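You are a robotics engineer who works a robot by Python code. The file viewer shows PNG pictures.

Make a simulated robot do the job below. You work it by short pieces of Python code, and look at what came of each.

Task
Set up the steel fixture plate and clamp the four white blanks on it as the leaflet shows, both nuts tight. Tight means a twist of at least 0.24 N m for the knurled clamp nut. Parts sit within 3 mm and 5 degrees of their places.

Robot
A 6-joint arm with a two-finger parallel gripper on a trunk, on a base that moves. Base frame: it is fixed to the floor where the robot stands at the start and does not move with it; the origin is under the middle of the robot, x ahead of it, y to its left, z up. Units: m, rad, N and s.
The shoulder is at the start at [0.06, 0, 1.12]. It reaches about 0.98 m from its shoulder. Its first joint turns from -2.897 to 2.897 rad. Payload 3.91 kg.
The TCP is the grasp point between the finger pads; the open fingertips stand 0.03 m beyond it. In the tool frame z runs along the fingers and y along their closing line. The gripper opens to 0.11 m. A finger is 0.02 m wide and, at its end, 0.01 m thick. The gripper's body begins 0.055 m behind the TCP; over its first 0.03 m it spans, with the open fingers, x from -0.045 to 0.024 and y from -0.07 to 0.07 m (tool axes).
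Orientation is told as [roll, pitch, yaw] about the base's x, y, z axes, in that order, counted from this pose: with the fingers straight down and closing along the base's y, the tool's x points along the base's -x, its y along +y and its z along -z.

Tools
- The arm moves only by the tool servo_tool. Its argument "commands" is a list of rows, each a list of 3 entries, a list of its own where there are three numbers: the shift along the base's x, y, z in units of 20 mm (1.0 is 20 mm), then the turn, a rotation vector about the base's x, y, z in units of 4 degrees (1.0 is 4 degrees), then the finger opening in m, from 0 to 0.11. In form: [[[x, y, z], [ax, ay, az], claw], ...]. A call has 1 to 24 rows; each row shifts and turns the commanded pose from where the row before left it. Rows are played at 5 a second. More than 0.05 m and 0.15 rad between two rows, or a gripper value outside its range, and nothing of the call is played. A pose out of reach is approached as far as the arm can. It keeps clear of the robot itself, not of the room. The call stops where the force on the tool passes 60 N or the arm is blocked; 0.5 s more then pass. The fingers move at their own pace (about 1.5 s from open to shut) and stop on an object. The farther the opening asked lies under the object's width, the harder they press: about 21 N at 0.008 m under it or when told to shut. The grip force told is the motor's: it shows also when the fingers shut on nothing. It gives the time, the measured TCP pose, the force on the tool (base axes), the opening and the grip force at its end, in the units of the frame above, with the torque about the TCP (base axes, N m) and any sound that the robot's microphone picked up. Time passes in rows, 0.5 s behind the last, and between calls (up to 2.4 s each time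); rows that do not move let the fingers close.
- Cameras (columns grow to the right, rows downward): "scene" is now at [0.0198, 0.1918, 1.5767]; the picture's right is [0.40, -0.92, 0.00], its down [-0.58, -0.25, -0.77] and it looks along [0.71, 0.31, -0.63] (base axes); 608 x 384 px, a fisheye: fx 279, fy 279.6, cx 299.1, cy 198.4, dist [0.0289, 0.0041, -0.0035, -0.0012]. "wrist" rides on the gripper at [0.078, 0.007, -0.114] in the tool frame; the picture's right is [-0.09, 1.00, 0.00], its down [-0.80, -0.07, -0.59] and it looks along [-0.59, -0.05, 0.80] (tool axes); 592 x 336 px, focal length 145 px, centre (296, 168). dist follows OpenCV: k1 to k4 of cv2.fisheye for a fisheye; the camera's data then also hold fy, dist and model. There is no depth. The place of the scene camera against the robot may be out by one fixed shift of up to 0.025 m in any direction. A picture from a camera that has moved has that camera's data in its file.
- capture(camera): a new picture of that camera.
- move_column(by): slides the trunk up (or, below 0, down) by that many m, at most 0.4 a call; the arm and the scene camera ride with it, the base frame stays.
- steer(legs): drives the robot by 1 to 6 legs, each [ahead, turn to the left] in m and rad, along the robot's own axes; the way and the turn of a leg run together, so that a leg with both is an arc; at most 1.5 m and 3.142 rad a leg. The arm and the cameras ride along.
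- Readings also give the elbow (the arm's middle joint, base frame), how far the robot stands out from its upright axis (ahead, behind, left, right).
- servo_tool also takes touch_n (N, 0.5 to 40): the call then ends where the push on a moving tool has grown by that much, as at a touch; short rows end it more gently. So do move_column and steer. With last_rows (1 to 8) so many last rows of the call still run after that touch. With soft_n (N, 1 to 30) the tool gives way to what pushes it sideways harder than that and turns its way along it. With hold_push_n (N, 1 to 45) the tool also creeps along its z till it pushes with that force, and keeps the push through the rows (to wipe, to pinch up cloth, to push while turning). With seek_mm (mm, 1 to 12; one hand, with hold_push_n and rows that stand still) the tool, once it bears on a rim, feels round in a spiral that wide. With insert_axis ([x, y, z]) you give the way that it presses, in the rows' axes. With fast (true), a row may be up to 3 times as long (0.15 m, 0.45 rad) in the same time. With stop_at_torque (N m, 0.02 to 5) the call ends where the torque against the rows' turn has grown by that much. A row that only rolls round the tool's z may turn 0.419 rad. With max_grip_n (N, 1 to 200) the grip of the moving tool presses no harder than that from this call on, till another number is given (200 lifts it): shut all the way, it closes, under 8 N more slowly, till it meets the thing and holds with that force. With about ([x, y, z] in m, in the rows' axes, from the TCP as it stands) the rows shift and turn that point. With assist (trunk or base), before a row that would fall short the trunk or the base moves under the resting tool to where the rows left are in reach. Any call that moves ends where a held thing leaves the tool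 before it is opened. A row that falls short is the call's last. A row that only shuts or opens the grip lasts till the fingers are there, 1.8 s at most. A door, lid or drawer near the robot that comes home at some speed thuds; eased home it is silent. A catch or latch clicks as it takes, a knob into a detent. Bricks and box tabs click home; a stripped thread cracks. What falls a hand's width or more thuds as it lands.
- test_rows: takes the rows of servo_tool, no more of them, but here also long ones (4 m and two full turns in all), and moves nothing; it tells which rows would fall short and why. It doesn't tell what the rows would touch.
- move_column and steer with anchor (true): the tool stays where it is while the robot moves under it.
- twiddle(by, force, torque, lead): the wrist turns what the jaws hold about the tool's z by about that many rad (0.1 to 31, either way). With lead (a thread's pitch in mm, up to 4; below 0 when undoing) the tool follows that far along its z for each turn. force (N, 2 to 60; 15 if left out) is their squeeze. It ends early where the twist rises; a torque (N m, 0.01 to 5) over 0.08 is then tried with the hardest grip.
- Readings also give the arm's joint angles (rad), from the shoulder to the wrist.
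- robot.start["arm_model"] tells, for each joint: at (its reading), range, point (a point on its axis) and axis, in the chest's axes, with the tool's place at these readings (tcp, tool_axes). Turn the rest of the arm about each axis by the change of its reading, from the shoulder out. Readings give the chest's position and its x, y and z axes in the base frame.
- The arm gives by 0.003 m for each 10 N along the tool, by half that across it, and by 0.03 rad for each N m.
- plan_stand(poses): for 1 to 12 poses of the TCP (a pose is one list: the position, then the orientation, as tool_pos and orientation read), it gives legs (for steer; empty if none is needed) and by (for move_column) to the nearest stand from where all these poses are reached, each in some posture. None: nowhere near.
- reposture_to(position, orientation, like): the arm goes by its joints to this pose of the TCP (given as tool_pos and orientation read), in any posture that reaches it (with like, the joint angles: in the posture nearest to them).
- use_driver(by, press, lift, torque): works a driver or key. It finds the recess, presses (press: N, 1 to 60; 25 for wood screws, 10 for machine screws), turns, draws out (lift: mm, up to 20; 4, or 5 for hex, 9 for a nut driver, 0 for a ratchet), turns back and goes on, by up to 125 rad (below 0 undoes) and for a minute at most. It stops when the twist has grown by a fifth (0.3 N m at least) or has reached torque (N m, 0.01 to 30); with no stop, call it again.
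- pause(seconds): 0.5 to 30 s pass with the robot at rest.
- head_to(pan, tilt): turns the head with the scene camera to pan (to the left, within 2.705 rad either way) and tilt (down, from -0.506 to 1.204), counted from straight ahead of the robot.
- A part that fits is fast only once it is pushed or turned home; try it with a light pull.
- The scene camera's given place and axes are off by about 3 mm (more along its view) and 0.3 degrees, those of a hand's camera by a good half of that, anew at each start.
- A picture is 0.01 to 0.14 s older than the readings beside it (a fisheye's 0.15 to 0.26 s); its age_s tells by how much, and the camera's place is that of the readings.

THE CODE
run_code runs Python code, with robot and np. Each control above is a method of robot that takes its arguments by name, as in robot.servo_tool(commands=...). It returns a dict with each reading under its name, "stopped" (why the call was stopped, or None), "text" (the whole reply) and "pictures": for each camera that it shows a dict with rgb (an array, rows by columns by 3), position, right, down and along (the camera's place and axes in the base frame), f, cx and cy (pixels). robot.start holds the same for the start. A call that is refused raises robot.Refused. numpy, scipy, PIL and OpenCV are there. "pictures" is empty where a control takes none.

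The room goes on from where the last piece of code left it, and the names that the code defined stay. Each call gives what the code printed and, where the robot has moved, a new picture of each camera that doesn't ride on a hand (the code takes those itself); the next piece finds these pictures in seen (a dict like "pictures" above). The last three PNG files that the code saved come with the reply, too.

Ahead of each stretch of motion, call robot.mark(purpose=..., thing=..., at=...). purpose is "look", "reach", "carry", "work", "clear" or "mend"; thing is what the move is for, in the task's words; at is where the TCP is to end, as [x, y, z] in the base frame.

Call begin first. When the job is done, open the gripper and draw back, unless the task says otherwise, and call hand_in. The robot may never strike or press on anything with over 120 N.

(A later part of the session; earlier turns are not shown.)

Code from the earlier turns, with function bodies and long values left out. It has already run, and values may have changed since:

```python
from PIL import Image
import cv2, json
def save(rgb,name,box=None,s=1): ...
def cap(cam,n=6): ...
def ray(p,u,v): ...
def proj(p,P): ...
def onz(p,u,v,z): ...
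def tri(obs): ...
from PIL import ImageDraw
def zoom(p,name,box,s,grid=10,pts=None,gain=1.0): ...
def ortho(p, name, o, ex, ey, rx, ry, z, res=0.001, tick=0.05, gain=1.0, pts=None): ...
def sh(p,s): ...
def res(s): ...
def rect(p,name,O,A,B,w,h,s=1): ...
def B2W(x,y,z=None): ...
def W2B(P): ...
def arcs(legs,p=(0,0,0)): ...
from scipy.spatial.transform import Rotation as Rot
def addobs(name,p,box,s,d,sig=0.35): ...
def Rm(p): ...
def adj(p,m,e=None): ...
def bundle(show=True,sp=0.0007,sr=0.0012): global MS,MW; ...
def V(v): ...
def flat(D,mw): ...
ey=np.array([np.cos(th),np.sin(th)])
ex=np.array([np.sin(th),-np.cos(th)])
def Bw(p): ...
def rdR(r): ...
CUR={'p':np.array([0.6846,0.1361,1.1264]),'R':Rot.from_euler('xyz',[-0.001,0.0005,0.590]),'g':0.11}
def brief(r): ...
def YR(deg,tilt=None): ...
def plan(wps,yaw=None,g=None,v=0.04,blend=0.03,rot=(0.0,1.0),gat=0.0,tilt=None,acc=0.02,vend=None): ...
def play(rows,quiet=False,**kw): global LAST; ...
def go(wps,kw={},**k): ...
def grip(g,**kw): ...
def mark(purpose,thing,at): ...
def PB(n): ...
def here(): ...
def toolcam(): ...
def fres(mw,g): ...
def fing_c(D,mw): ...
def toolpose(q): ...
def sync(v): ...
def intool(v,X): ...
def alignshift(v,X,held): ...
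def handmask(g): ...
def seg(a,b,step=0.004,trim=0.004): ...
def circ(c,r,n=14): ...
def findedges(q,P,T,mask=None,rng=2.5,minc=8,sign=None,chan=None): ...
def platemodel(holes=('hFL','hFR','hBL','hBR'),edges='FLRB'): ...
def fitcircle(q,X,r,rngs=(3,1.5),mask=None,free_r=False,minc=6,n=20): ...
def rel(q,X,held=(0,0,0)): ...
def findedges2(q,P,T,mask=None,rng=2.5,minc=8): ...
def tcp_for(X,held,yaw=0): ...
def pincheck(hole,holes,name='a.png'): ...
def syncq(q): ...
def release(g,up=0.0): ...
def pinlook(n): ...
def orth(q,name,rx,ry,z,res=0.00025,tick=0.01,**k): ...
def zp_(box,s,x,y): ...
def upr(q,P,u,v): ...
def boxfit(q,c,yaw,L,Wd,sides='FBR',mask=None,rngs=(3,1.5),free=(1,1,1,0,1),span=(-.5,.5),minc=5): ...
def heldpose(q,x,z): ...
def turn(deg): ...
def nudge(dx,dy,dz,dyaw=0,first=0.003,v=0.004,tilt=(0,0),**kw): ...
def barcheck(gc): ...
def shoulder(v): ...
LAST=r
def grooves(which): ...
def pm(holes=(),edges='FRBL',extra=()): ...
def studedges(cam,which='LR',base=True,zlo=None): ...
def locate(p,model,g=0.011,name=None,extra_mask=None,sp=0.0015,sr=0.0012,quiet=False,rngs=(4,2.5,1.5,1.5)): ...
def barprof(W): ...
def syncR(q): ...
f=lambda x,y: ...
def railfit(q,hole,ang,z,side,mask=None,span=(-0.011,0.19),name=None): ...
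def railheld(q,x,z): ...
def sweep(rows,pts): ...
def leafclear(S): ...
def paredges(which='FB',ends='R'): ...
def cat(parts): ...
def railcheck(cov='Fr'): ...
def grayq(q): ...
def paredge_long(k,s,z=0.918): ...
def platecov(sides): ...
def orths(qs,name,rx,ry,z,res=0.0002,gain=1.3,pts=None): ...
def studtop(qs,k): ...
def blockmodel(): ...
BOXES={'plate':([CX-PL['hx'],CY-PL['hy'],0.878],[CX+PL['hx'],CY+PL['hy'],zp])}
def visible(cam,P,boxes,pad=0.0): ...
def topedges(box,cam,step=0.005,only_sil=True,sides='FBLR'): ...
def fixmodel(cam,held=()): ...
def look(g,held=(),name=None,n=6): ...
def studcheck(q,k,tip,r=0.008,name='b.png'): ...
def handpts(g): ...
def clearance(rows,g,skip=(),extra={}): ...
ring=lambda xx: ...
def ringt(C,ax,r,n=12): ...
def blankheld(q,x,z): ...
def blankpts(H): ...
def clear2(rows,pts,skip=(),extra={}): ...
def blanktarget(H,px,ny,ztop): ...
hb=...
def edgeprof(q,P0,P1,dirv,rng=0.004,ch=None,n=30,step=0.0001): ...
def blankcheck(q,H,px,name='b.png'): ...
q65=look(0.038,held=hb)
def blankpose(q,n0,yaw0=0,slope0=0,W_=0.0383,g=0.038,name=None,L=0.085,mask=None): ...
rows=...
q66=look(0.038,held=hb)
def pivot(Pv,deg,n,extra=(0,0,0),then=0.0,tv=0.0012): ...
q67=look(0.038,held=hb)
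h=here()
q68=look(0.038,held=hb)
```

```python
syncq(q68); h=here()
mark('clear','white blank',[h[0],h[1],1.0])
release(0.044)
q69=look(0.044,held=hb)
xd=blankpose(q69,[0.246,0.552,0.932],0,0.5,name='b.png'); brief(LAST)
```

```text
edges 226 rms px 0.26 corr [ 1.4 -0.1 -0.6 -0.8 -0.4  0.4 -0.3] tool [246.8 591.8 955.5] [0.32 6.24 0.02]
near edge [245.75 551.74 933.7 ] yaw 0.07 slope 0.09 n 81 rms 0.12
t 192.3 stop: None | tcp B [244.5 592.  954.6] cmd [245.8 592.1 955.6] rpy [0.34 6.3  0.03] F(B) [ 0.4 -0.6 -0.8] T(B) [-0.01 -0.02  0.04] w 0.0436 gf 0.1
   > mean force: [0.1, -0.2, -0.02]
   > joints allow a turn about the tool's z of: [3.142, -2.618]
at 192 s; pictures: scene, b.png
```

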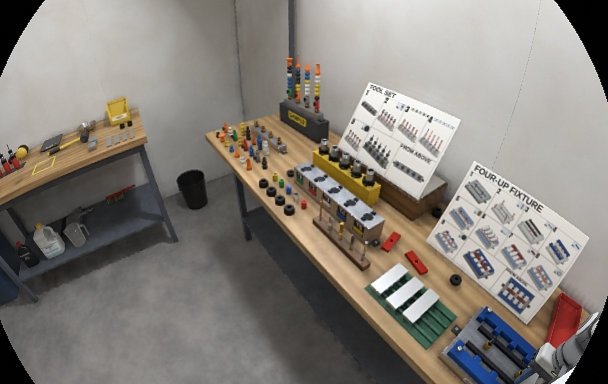

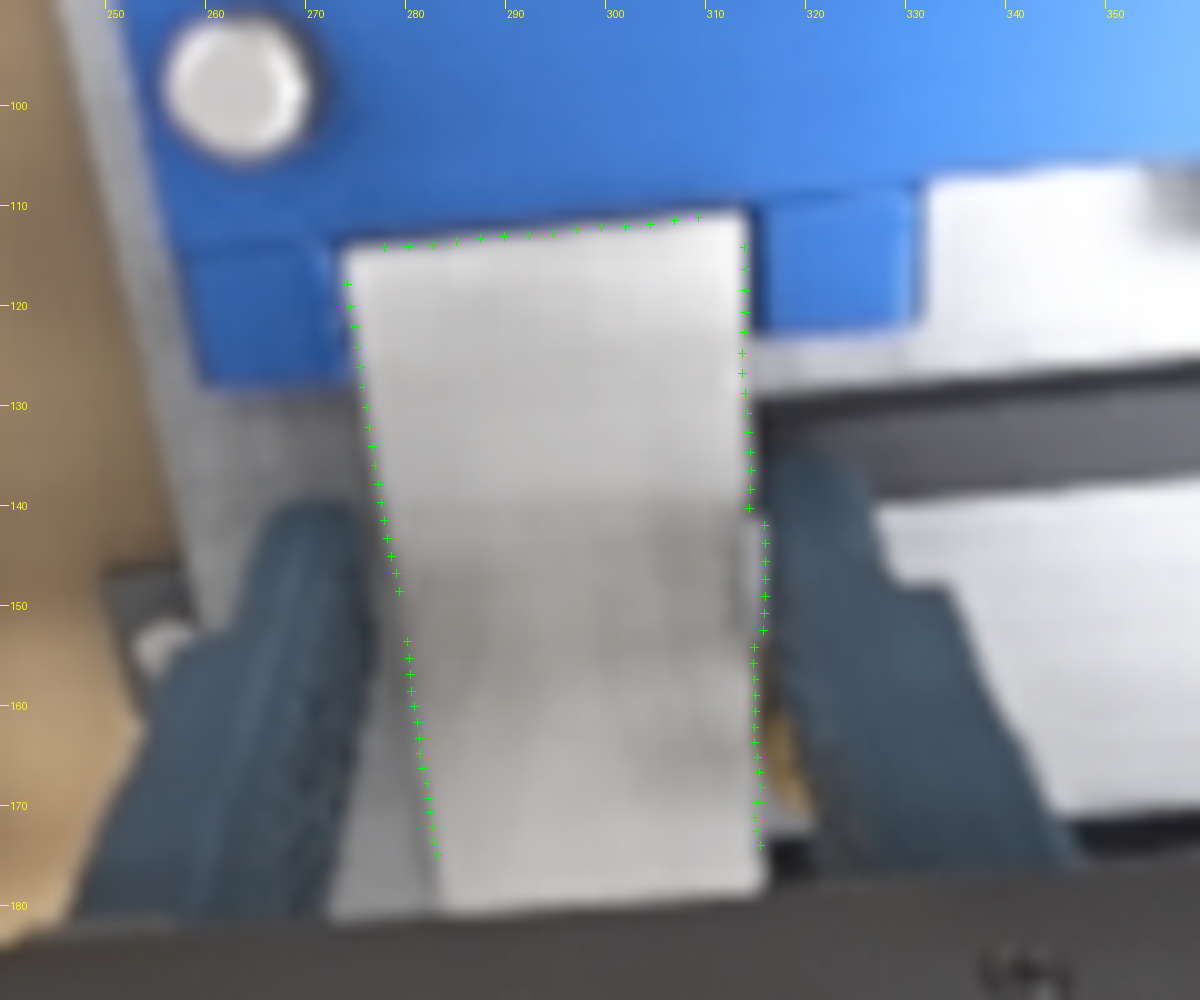

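```python
BOXES['blank4']=([0.2268,0.5518,0.919],[0.2648,0.6715,0.9335])
syncq(q69); syncR(q69); h=here()
gp=[-0.0989-0.0005,0.5597]
rows=plan([[h[0],h[1]-0.001,1.018],[gp[0],gp[1],1.012],[gp[0],gp[1],0.9425]],yaw=0.0,g=0.044,v=0.04,blend=0.03,rot=(0.1,0.7))
c=clearance(rows,0.044); print(len(rows))
if c>0.0015:
    mark('reach','white blank',[gp[0],gp[1],0.9253])
    play(rows)
    q70=look(0.044)
    x,E=boxfit(grayq(q70),[-0.0989,0.5817,0.904],90,0.120,0.0383,sides='FBL',mask=handmask(0.044))
    zoom(q70,'b.png',(200,40,400,200),6,10,pts=E)
    zoom(q70,'c.png',(0,110,200,230),6,10,gain=1.2)
    S70=cap('scene',6); zoom(S70,'a.png',(470,290,580,384),10,10,gain=1.3)
```

```text
{'blank4': 2.1, 'sleeveR': 5.6, 'studR': 6.2, 'parF': 12.2, 'toothF2': 12.9} lowest 913.5 leaflet 218
14
t 195.5 stop: None | tcp B [-100.6  560.1  941.7] cmd [-99.4 559.7 942.5] rpy [-0.4   0.17  0.08] F(B) [ 0.3  0.9 -0.3] T(B) [ 0.04  0.02 -0.01] w 0.0436 gf 0.1
   > joints allow a turn about the tool's z of: [2.269, -3.665]
edges 168 rms px 0.31 corr [ 2.1  0.4 -1.2  0.1  0.1 -0.4 -0.2] tool [-98.7 560.5 941.9] [-0.41  0.17  0.04]
box [-99.43 582.14] yaw 89.85 L,W [120.   38.5] n 45 rms 0.06
at 196 s; pictures: scene, b.png, c.png, a.png
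```

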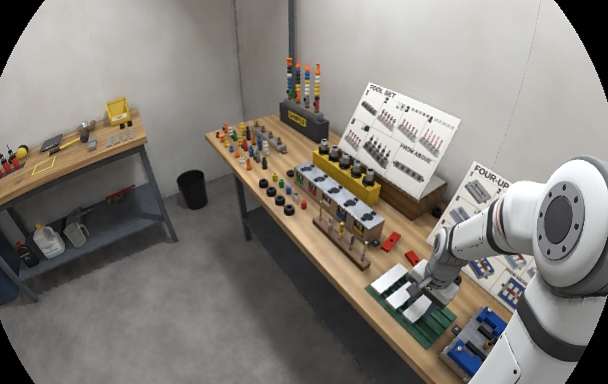

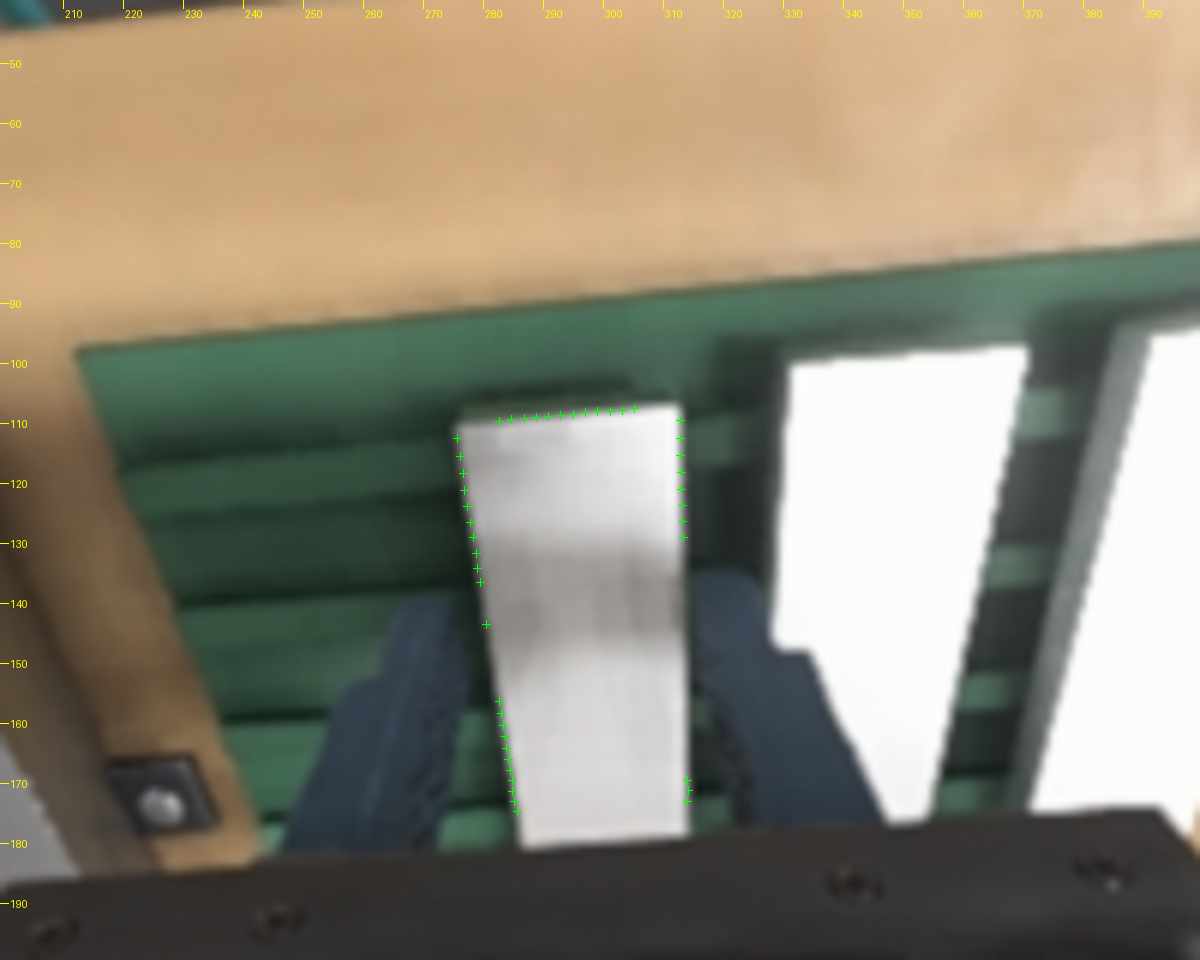

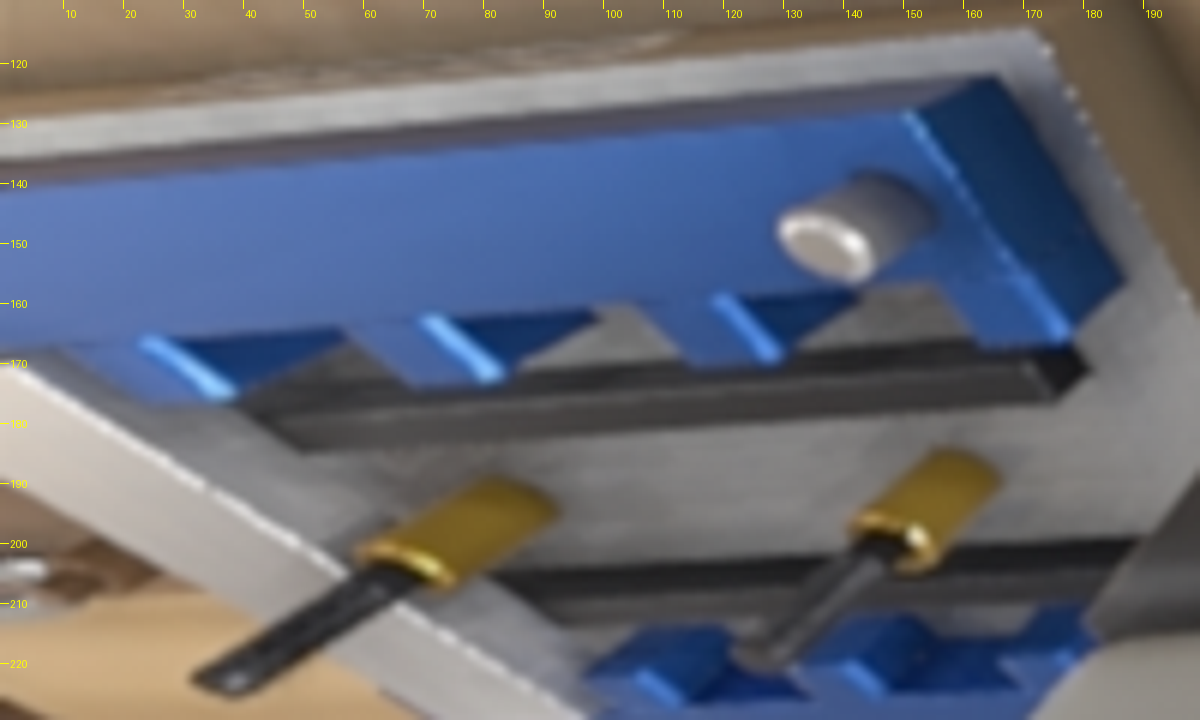

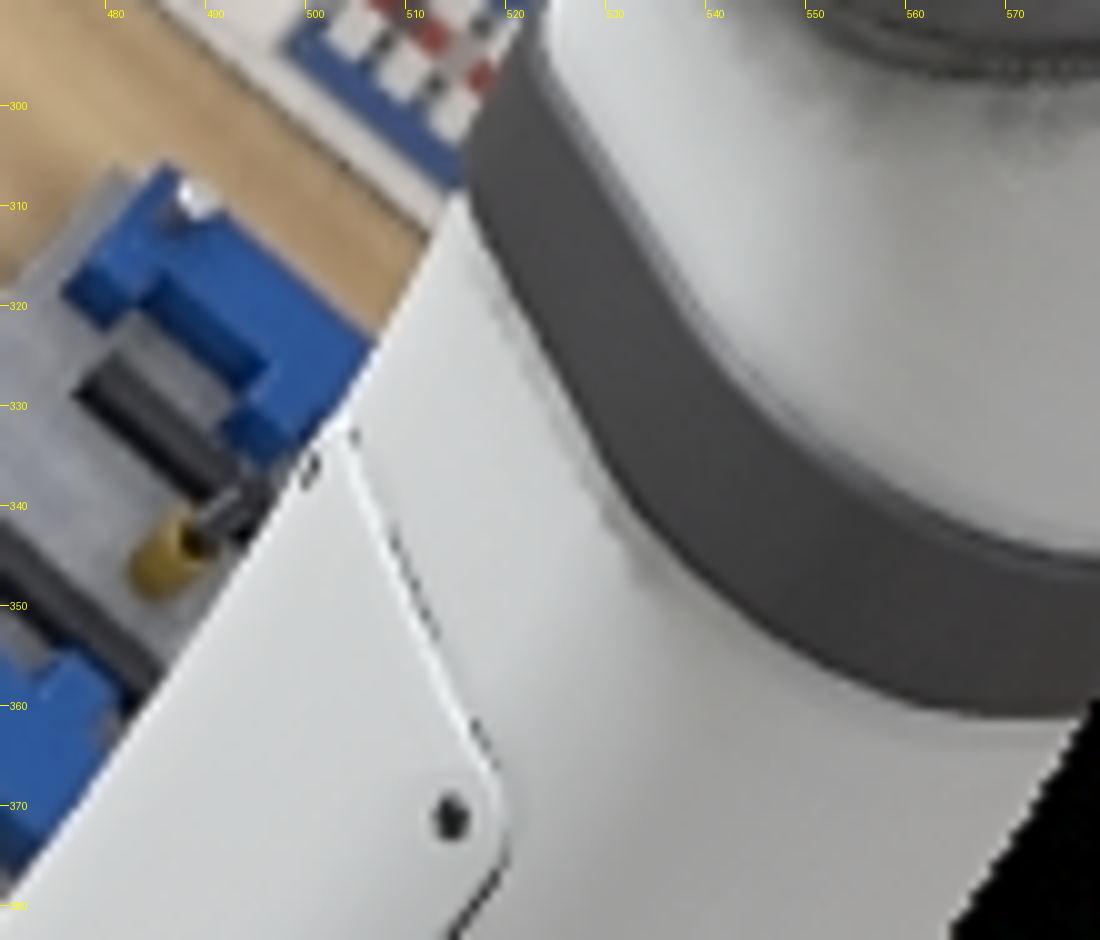

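```python
def sideview(q,xp,ry,rz,name,res=0.00012,gain=1.5):
    ys=np.arange(ry[0],ry[1],res); zs=np.arange(rz[1],rz[0],-res); Y,Zz=np.meshgrid(ys,zs)
    P=xp*np.r_[ex,0]+Y[...,None]*np.r_[ey,0]+Zz[...,None]*np.array([0,0,1.]); uv=proj(q,P).astype(np.float32)
    im=cv2.remap(q['rgb'],uv[...,0],uv[...,1],cv2.INTER_CUBIC); im=(255*(im/255.)**(1/gain)).astype(np.uint8)
    im=Image.fromarray(im); d=ImageDraw.Draw(im)
    for z in np.arange(np.ceil(rz[0]*200)/200,rz[1],0.005): d.line([(0,(rz[1]-z)/res),(14,(rz[1]-z)/res)],fill='yellow'); d.text((16,(rz[1]-z)/res-5),str(round(z*1000)),fill='yellow')
    for y in np.arange(np.ceil(ry[0]*100)/100,ry[1],0.01): d.line([((y-ry[0])/res,0),((y-ry[0])/res,10)],fill='yellow'); d.text(((y-ry[0])/res+2,10),str(round(y*1000)),fill='yellow')
    im.save(name)
sideview(q70,0.2268,(0.535,0.69),(0.895,0.95),'a.png')
sideview(q70,0.0542,(0.535,0.69),(0.895,0.95),'b.png')
```

```text
at 196 s; pictures: a.png, b.png
```

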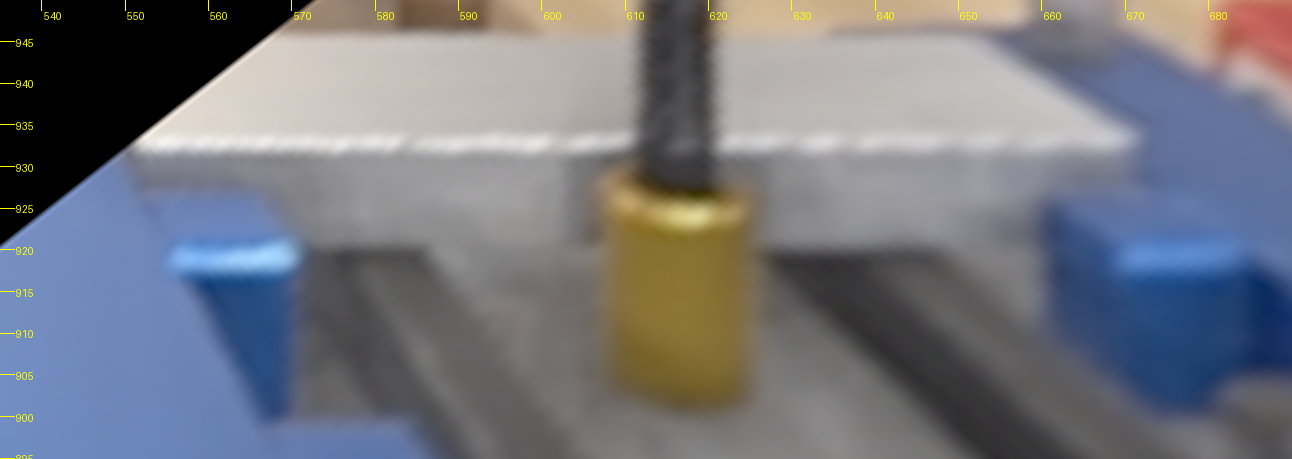

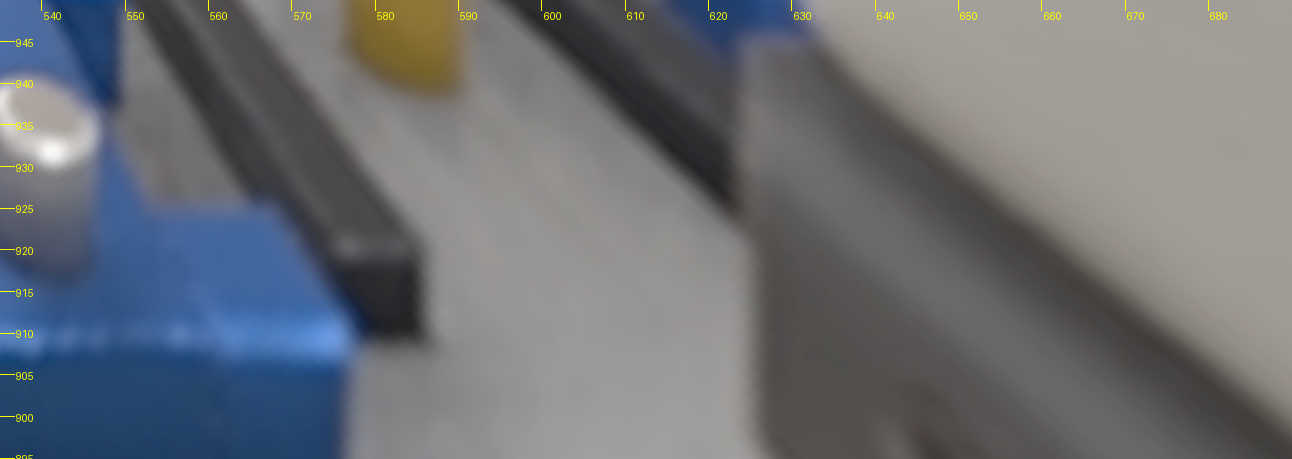

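```python
BOXES['parF'][1][2]=0.920; BOXES['parB'][1][2]=0.920
BOXES['blank4']=([0.2268,0.5518,0.920],[0.2648,0.6715,0.9327])
def pickblank(q,x,zt=0.9250):
    syncq(q); syncR(q); h=here(); u=np.array([np.cos(x[2]),np.sin(x[2])]); gp=x[:2]-0.022*u
    rv=np.degrees(W2B((YR(np.degrees(x[2])-90)*CUR['R'].inv()).as_rotvec()))
    r=nudge(gp[0]-h[0],gp[1]-h[1],zt-h[2],dyaw=rv[2],tilt=rv[:2],first=0.003,v=0.005,touch_n=6)
    assert not r['stopped']
    r=grip(0.0); assert 0.036<r['gripper_width']<0.039
    qq=look(0.038); xx,E=boxfit(grayq(qq),[x[0],x[1],0.904],np.degrees(x[2]),0.120,0.0383,sides='FBL',mask=handmask(0.038))
    return qq,blankheld(qq,xx,0.904)
def blanktarget(H,px,ny,ztop,slope=0):
    n,A=H; Wd=np.array([np.r_[ex[:2],0],np.r_[ey[:2],0],[0,0,1]]).T@Rot.from_euler('x',slope,degrees=True).as_matrix(); Rt=Wd@A.T
    Rr=Rot.from_matrix(Rt@np.diag([-1,1,-1])); rv=(Rr*YR(0).inv()).as_rotvec()
    return W2B(Bw([px,ny,ztop])-Rt@n), np.degrees(rv[2]), np.degrees(W2B(rv)[:2])
def carryblank(qq,H,px,zc=1.012):
    T,yw,tl=blanktarget(H,px,0.5538,0.9445,3.5); syncq(qq); syncR(qq); h=here()
    rows=plan([[h[0],h[1],zc],[T[0],T[1],zc+0.002],T],yaw=yw,tilt=tl,v=0.03,blend=0.03,acc=0.013,rot=(0.2,0.8))
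    c=min(clearance(rows,0.038),clear2(rows,blankpts(H))); print(len(rows),np.round(T*1000,1))
    assert c>0.002
    mark('carry','white blank',[T[0],T[1]-0.001,0.955]); play(rows)
    q=look(0.038,held=[(blankpts(H).min(0),blankpts(H).max(0))]); t,R=toolpose(q); n=W2B(t+R@H[0]); print('by grip',np.round(n*1000,2))
    return q,blankpose(q,n,0,3.5,name='b.png')
q71,H2=pickblank(q70,x); print(np.round(H2[0]*1000,1))
q72,xp=carryblank(q71,H2,0.1878)
```

```text
t 196.7 stop: None | tcp B [-101.4  559.1  924.7] cmd [-99.5 560.1 925. ] rpy [ 0.11 -0.11 -0.26] F(B) [-0.5  0.8 -0.2] T(B) [-0.    0.04 -0.01] w 0.0436 gf 0.0
   > joints allow a turn about the tool's z of: [2.269, -3.665]
t 197.7 stop: None | tcp B [-101.4  559.1  925. ] cmd [-99.5 560.1 925. ] rpy [ 0.11 -0.11 -0.26] F(B) [ 0.1 -0.6  0.6] T(B) [0.02 0.01 0.02] w 0.0373 gf 20.9
   > mean force: [-0.08, -0.06, -0.02]
   > joints allow a turn about the tool's z of: [2.269, -3.665]
edges 137 rms px 0.27 corr [-0.3  1.2  1.4 -0.4 -0.6  0.  -0.1] tool [-100.6  559.3  927.3] [ 0.01 -0.07 -0.47]
box [-100.18  582.46] yaw 89.62 L,W [120.   38.7] n 28 rms 0.05
[36.8 -0.3 23.3]
{'studR': 7.3, 'sleeveR': 11.5, 'blank4': 12.5, 'toothF1': 19.3, 'toothF0': 19.4} lowest 900.5 leaflet 222
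held {'toothF0': 4.6, 'toothF1': 4.8, 'railF': 5.1, 'sleeveR': 5.4, 'studR': 6.4}
16 [187.6 589.1 970. ]
t 201.4 stop: None | tcp B [185.7 588.4 968.6] cmd [187.6 589.1 970. ] rpy [ 0.17 -3.55  0.2 ] F(B) [-0.9  0.1 -1.2] T(B) [-0.02  0.   -0.03] w 0.0373 gf 20.8
   > joints allow a turn about the tool's z of: [3.142, -2.793]
edges 155 rms px 0.29 corr [ 0.3 -1.4  0.2 -0.3  0.1  0.3  0.2] tool [187.6 588.2 969.3] [ 0.26 -3.65  0.04]
by grip [187.85 552.91 943.68]
near edge [187.77 552.71 944.49] yaw 0.47 slope 5.5 n 83 rms 0.17
at 201 s; pictures: scene, b.png
```

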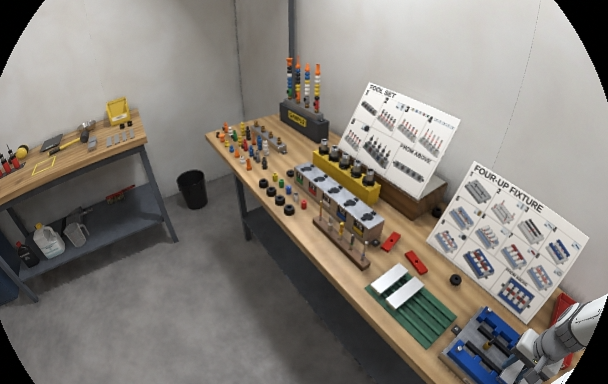

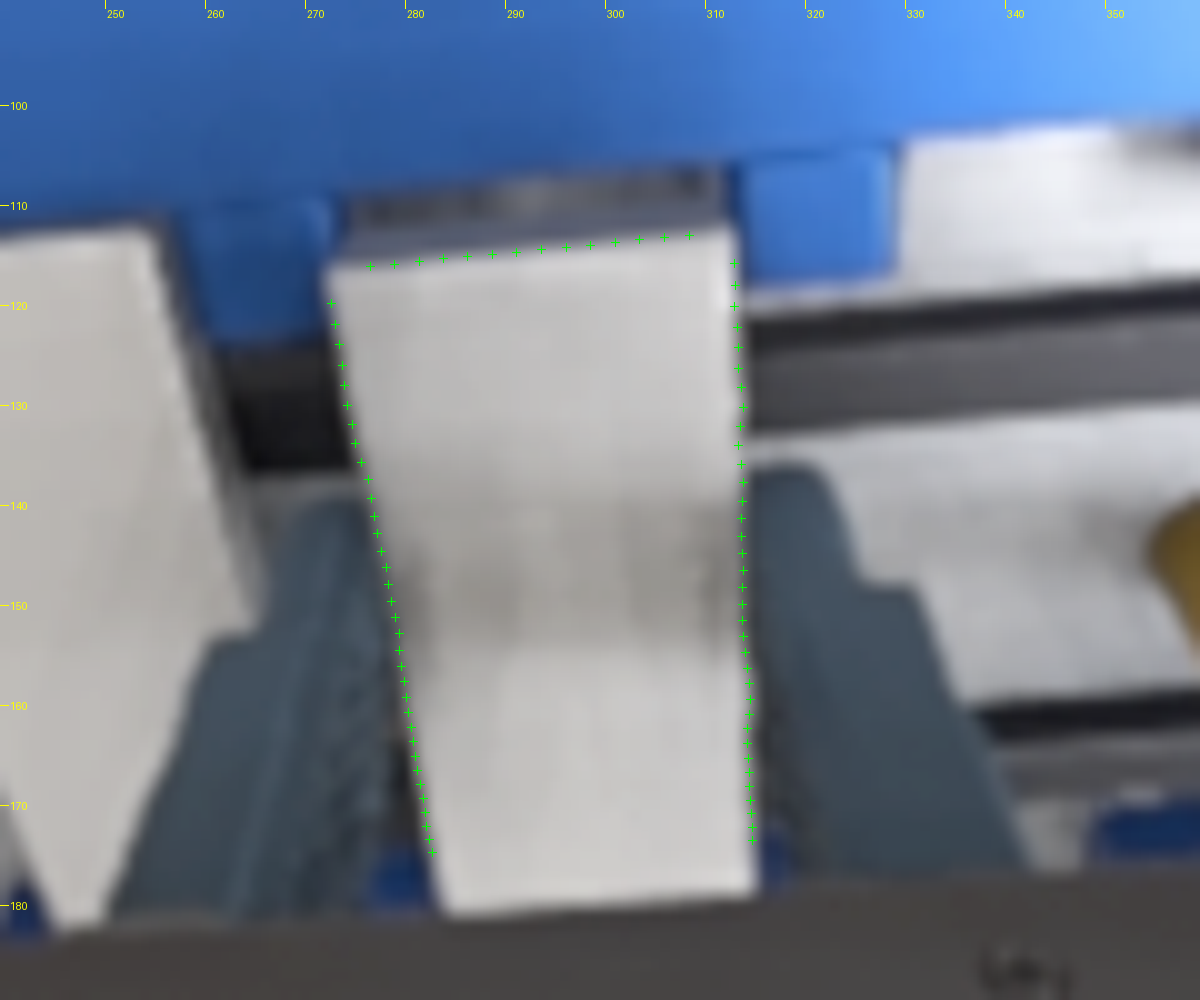

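```python
xm=blankpose(q71,[-0.0998,0.5225,0.904],-0.3,0)
def hook(q,xp,px,dyaw,zt=0.9362):
    syncq(q); syncR(q); h=here(); dz=zt-xp[2]-0.0003; dx=px-xp[0]+0.037*np.radians(-dyaw); dy=max(0,0.5524-xp[1])
    rows=[[[float(a) for a in Bw([dx,dy,-0.002])/0.02],[0,0,dyaw/4],0.0]]+[[[0,0,(dz+0.002)/2/0.02],[0,0,0],0.0]]*2
    k=int(np.ceil((xp[1]+dy-0.5513+0.002)/0.0008))
    rows+=[[[float(a) for a in Bw([0,-0.0008,0])/0.02],[0,0,0],0.0]]*k
    mark('carry','white blank',[px,h[1]-0.002,h[2]+dz]); print(len(rows))
    return play(rows,touch_n=3)
r=hook(q72,xp,0.1878,-0.3)
hb=[(blankpts(H2).min(0),blankpts(H2).max(0))]
q73=look(0.038,held=hb); xp=blankpose(q73,[0.1878,0.5515,0.936],0,4,name='b.png')
```

```text
near edge [-100.63  522.32  904.51] yaw -0.11 slope 1.76 n 84 rms 0.12
8
t 203.6 stop: stopped in row 8: the force on the tool changed by as much as was asked; the commanded pose now lies on the row's line, as far along as the tool got | tcp B [185.4 585.9 961. ] cmd [185.4 585.9 961. ] rpy [ 0.29 -3.61  0.03] F(B) [ 1.   0.4 -1.4] T(B) [0.   0.06 0.  ] w 0.0373 gf 20.5
   > joints allow a turn about the tool's z of: [3.142, -2.793]
   > stopped in row 8: the force on the tool changed by as much as was asked; the commanded pose now lies on the row's line, as far along as the tool got
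edges 141 rms px 0.29 corr [ 0.1 -0.3  0.4 -0.1  0.  -0.5  0.3] tool [187.5 586.1 961.7] [ 0.13 -3.73  0.  ]
near edge [187.61 550.45 937.12] yaw 0.45 slope 5.53 n 83 rms 0.15
at 204 s; pictures: scene, b.png
```

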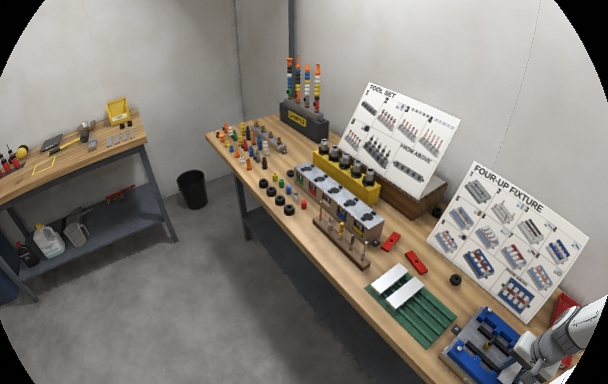

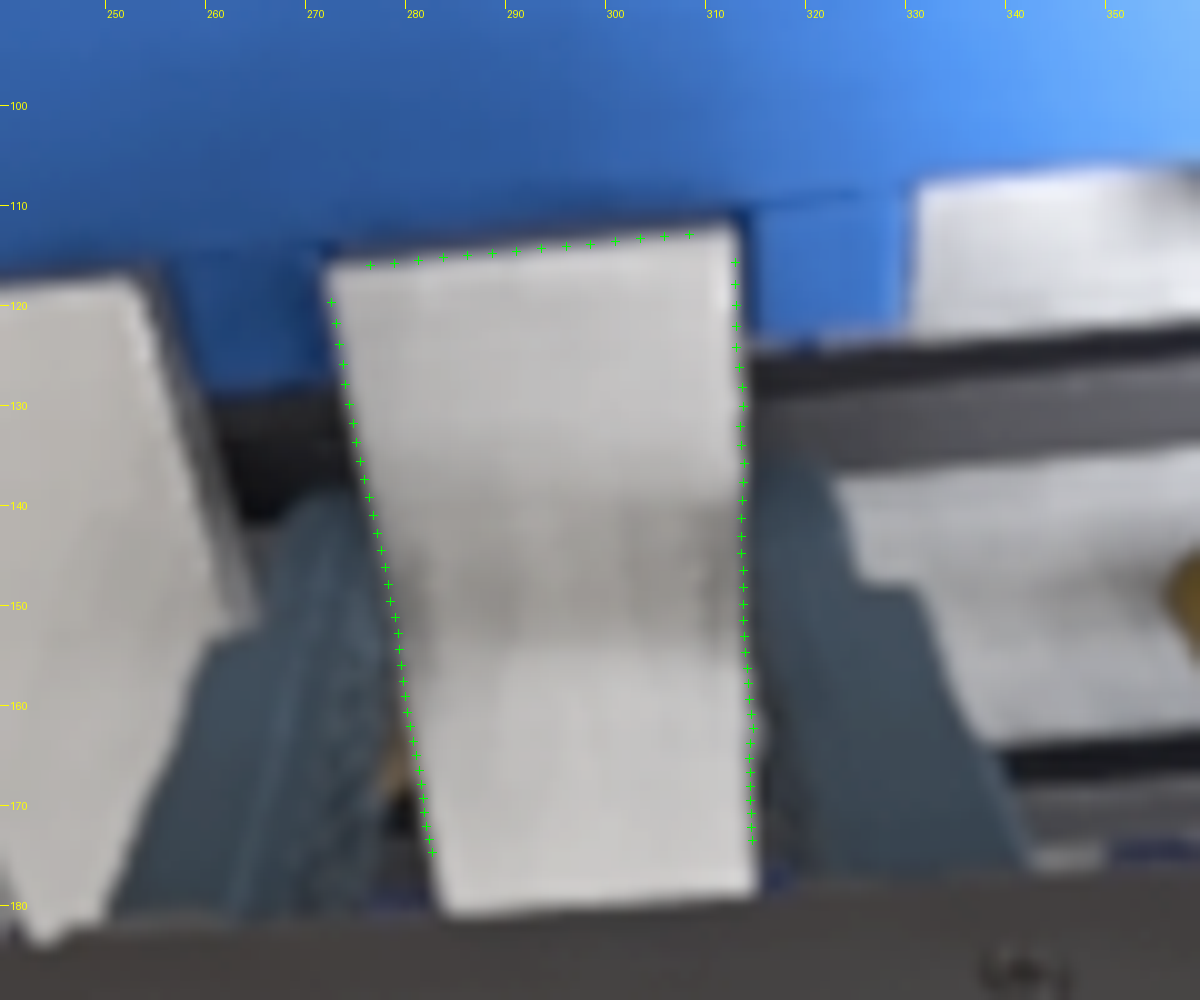

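```python
def laydown(q,xp,deg,dx=0.0,dyaw=0.0):
    syncq(q); h=here()
    rows=pivot([xp[0],0.5514,0.927],-deg,3,extra=(dx,0.0005,-0.001),then=xp[2]-0.9327-0.001+0.003,tv=0.0015)
    rows[0][1][2]+=dyaw/4
    mark('carry','white blank',[xp[0],h[1]+0.003,0.9545])
    return play(rows,touch_n=7)
r=laydown(q73,xp,3.75,dx=0.0002,dyaw=-0.2)
q74=look(0.038,held=hb); xp=blankpose(q74,[0.1878,0.552,0.933],0,1.5,name='b.png')
```

```text
t 205.7 stop: stopped in row 8: the force on the tool changed by as much as was asked; the commanded pose now lies on the row's line, as far along as the tool got | tcp B [185.8 587.8 956.3] cmd [185.8 587.8 956.3] rpy [ 0.23  0.   -0.37] F(B) [ 0.2 -0.4  1.2] T(B) [ 0.   -0.07 -0.03] w 0.0373 gf 20.7
   > joints allow a turn about the tool's z of: [3.142, -2.793]
   > stopped in row 8: the force on the tool changed by as much as was asked; the commanded pose now lies on the row's line, as far along as the tool got
edges 137 rms px 0.26 corr [ 0.3 -0.2 -0.4 -0.2  0.2  0.3  0.2] tool [188.  588.3 956.2] [ 0.12 -0.17 -0.47]
near edge [187.77 551.17 933.94] yaw -0.07 slope 1.34 n 83 rms 0.24
at 206 s; pictures: scene, b.png
```

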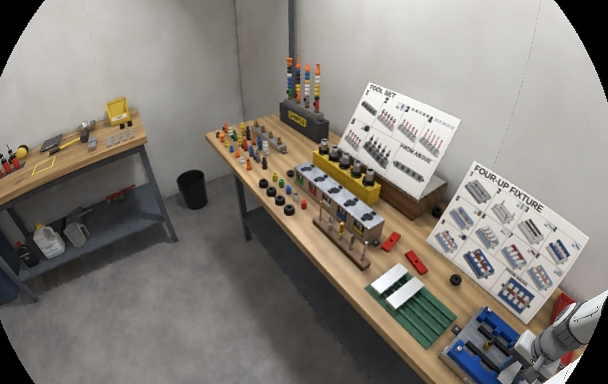

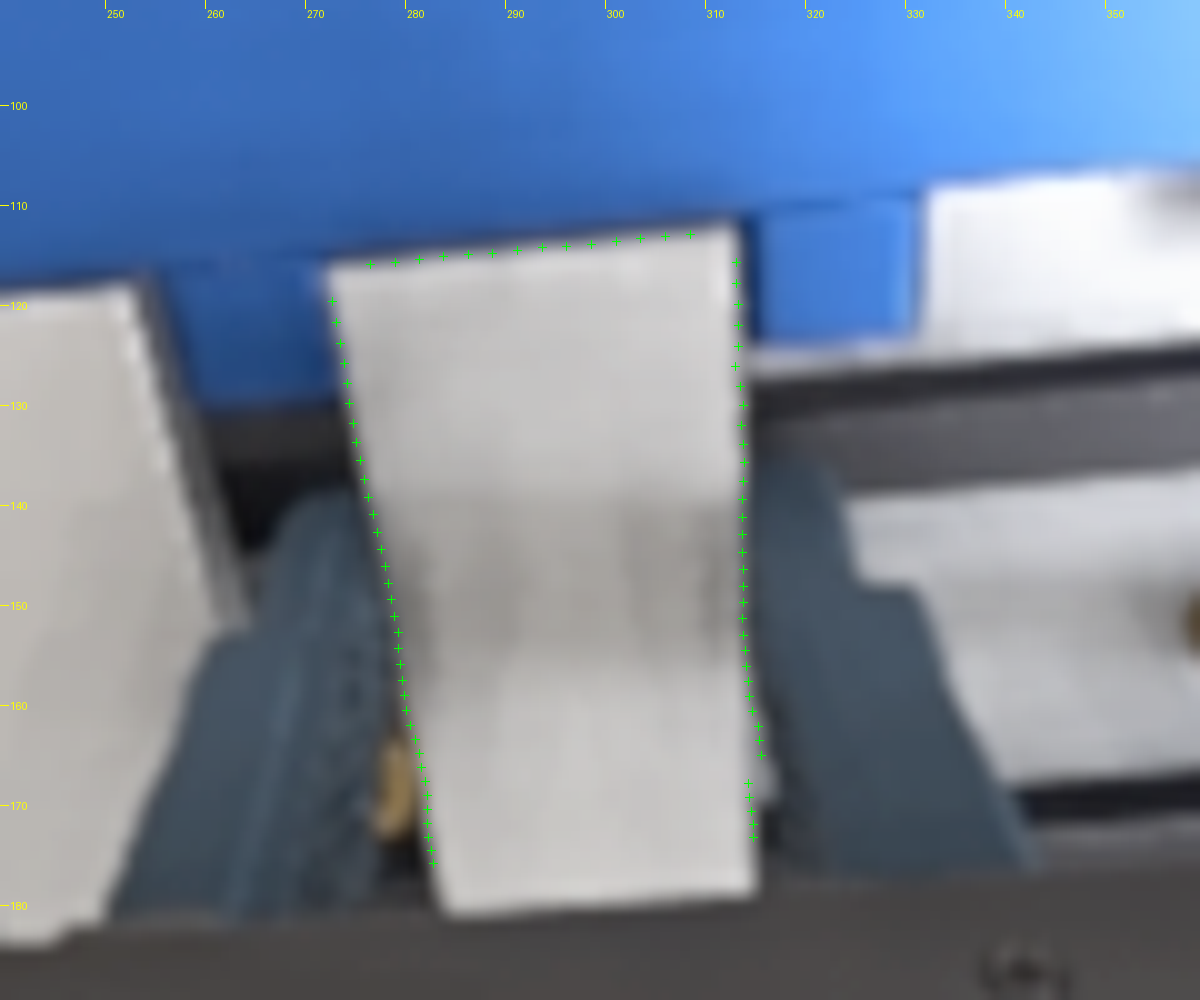

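```python
BOXES['blank3']=([0.1688,0.5515,0.920],[0.2068,0.6715,0.9327])
def toblank(q,b,zc=1.014):
    syncq(q); syncR(q); h=here()
    mark('clear','white blank',[h[0],h[1],1.0]); release(0.044)
    u=np.array([np.cos(np.radians(90+b[2])),np.sin(np.radians(90+b[2]))]); gp=np.array(b[:2])-0.022*u
    rows=plan([[h[0],h[1],zc+0.004],[gp[0],gp[1],zc-0.004],[gp[0]-0.0003,gp[1],0.9425]],yaw=b[2],g=0.044,v=0.04,blend=0.03,rot=(0.1,0.7))
    c=clearance(rows,0.044); print(len(rows)); assert c>0.0015
    mark('reach','white blank',[gp[0],gp[1],0.925]); play(rows)
    qq=look(0.044); x,E=boxfit(grayq(qq),[b[0],b[1],0.904],90+b[2],0.120,0.0383,sides='FBL',mask=handmask(0.044))
    zoom(qq,'b.png',(200,40,400,200),6,10,pts=E); return qq,x
x3,_=boxfit(grayq(q70),[-0.1545,0.5774,0.904],89.05,0.120,0.0383,sides='FBL',mask=handmask(0.044))
q75,x=toblank(q74,(x3[0],x3[1],np.degrees(x3[2])-90))
sideview(q75,0.1688,(0.535,0.69),(0.895,0.95),'a.png')
```

```text
box [-154.98  577.6 ] yaw 88.98 L,W [120.   38.6] n 49 rms 0.17
{'blank3': 2.8, 'sleeveR': 6.0, 'blank4': 6.3, 'studR': 10.0, 'parF': 10.5} lowest 913.5 leaflet 218
13
t 209.3 stop: None | tcp B [-156.1  558.3  940.6] cmd [-155.7  555.6  942.5] rpy [ 0.17  0.52 -0.78] F(B) [-0.3 -0.3  0.2] T(B) [ 0.01 -0.01  0.04] w 0.0436 gf 0.0
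   > joints allow a turn about the tool's z of: [2.094, -3.665]
edges 164 rms px 0.45 corr [ 0.7  1.6 -0.   0.4  0.1  0.2  0.1] tool [-155.3  558.3  942.5] [ 0.24  0.4  -0.9 ]
box [-156.19  577.66] yaw 88.86 L,W [120.   38.7] n 46 rms 0.12
at 209 s; pictures: scene, b.png, a.png
```

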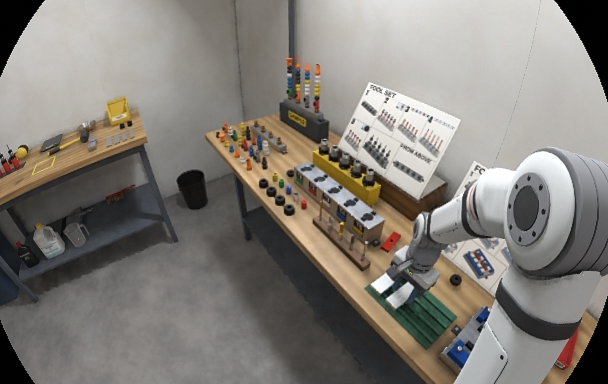

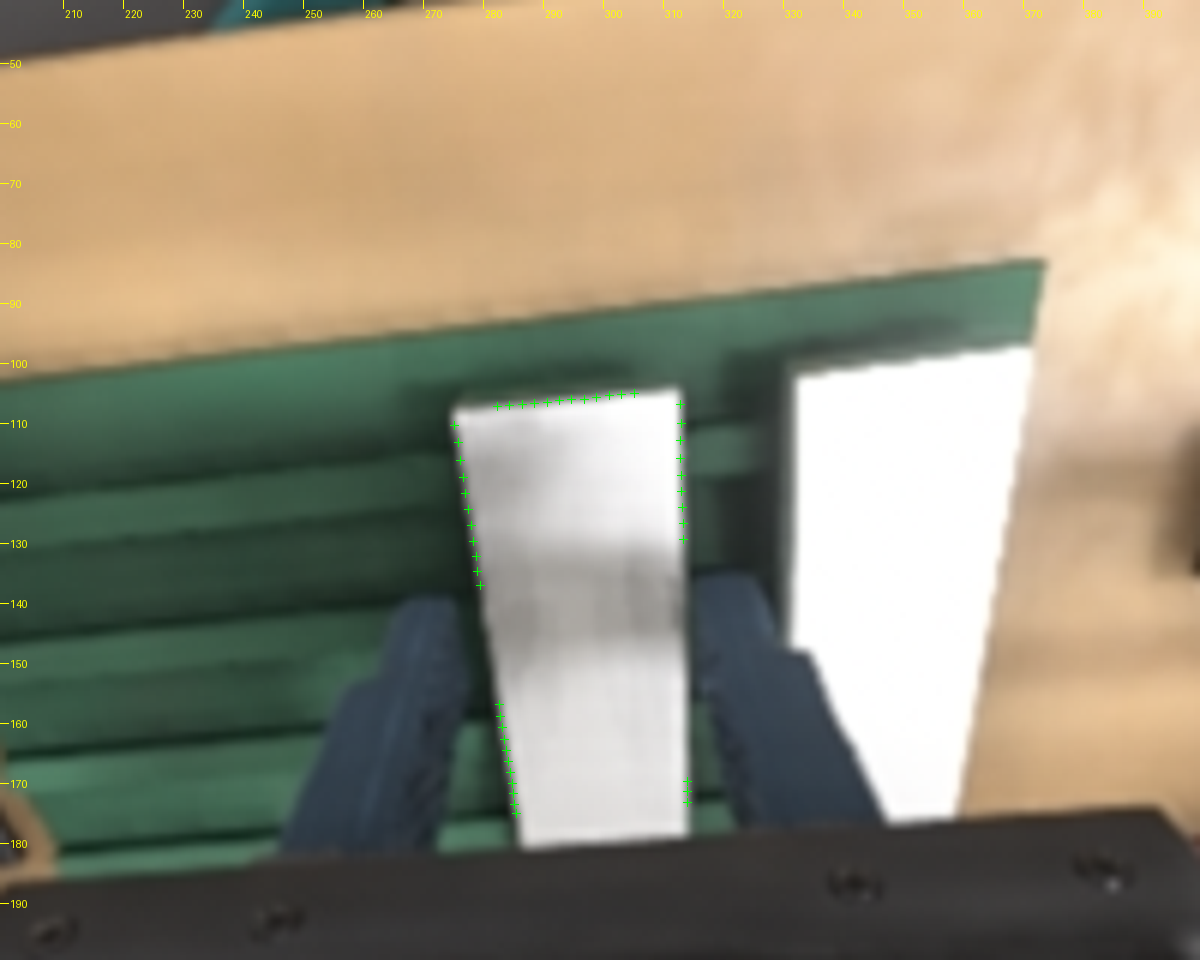

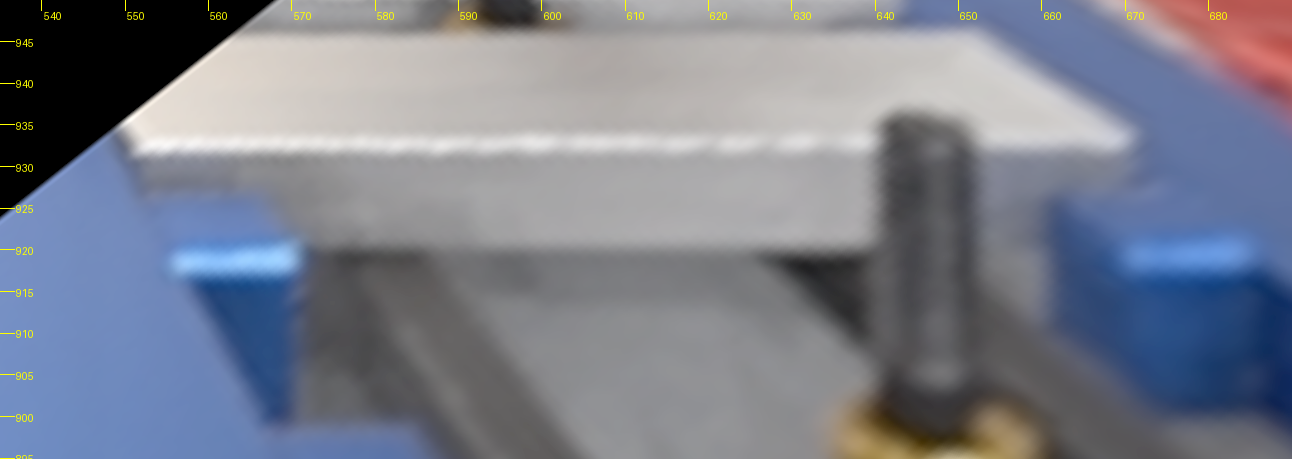

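```python
q76,H3=pickblank(q75,x,zt=0.9258); print(np.round(H3[0]*1000,1))
xm=blankpose(q76,W2B(toolpose(q76)[0]+toolpose(q76)[1]@H3[0]),-1,0)
q77,xp=carryblank(q76,H3,0.1298)
```

```text
t 210.5 stop: None | tcp B [-159.7  554.6  924.9] cmd [-156.6  555.7  925.8] rpy [-0.11  0.17 -0.83] F(B) [-0.2 -1.1  0.2] T(B) [-0.03 -0.01  0.01] w 0.0436 gf 0.1
   > joints allow a turn about the tool's z of: [2.094, -3.84]
t 211.5 stop: None | tcp B [-160.   554.7  925.1] cmd [-156.6  555.7  925.8] rpy [-0.17  0.34 -1.29] F(B) [ 0.1 -0.3  0.7] T(B) [-0.02 -0.01 -0.03] w 0.0374 gf 21.2
   > mean force: [-0.04, 0.18, 0.21]
   > joints allow a turn about the tool's z of: [2.094, -3.84]
edges 142 rms px 0.59 corr [ 1.4  0.6  0.1  0.3 -0.2  0.2  0. ] tool [-156.7  555.7  925.1] [-0.23  0.13 -1.39]
box [-155.92  577.83] yaw 88.59 L,W [120.   38.2] n 26 rms 0.1
[37.8 -0.1 21.2]
near edge [-157.45  518.04  903.32] yaw -1.36 slope 0.76 n 85 rms 0.11
{'studL': 6.3, 'sleeveL': 9.0, 'blank3': 11.2, 'parF': 18.2, 'toothF-1': 18.9} lowest 898.1 leaflet 220
held {'toothF-1': 4.6, 'toothF0': 4.8, 'railF': 5.1, 'studL': 5.2, 'sleeveL': 5.2}
16 [129.6 590.3 967.9]
t 213.4 stop: stopped in row 8: the held thing left the tool; the commanded pose is now the measured one | tcp B [ -99.3  560.3 1013. ] cmd [ -99.3  560.3 1013. ] rpy [ 0.17 -0.92 -0.89] F(B) [-1.1 -0.5 -0.2] T(B) [-0.01  0.06  0.01] w 0.0 gf 14.2
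   > joints allow a turn about the tool's z of: [2.269, -3.665]
   > stopped in row 8: the held thing left the tool; the commanded pose is now the measured one
edges 222 rms px 0.25 corr [-0.   0.6  1.3 -0.1 -0.3 -0.1  0.2] tool [ -98.9  562.1 1013.6] [ 0.29 -1.   -1.  ]
by grip [-99.55 524.69 991.71]
near edge [-97.33 529.19 984.24] yaw -0.01 slope 3.17 n 32 rms 0.13
at 213 s; pictures: scene, b.png
```

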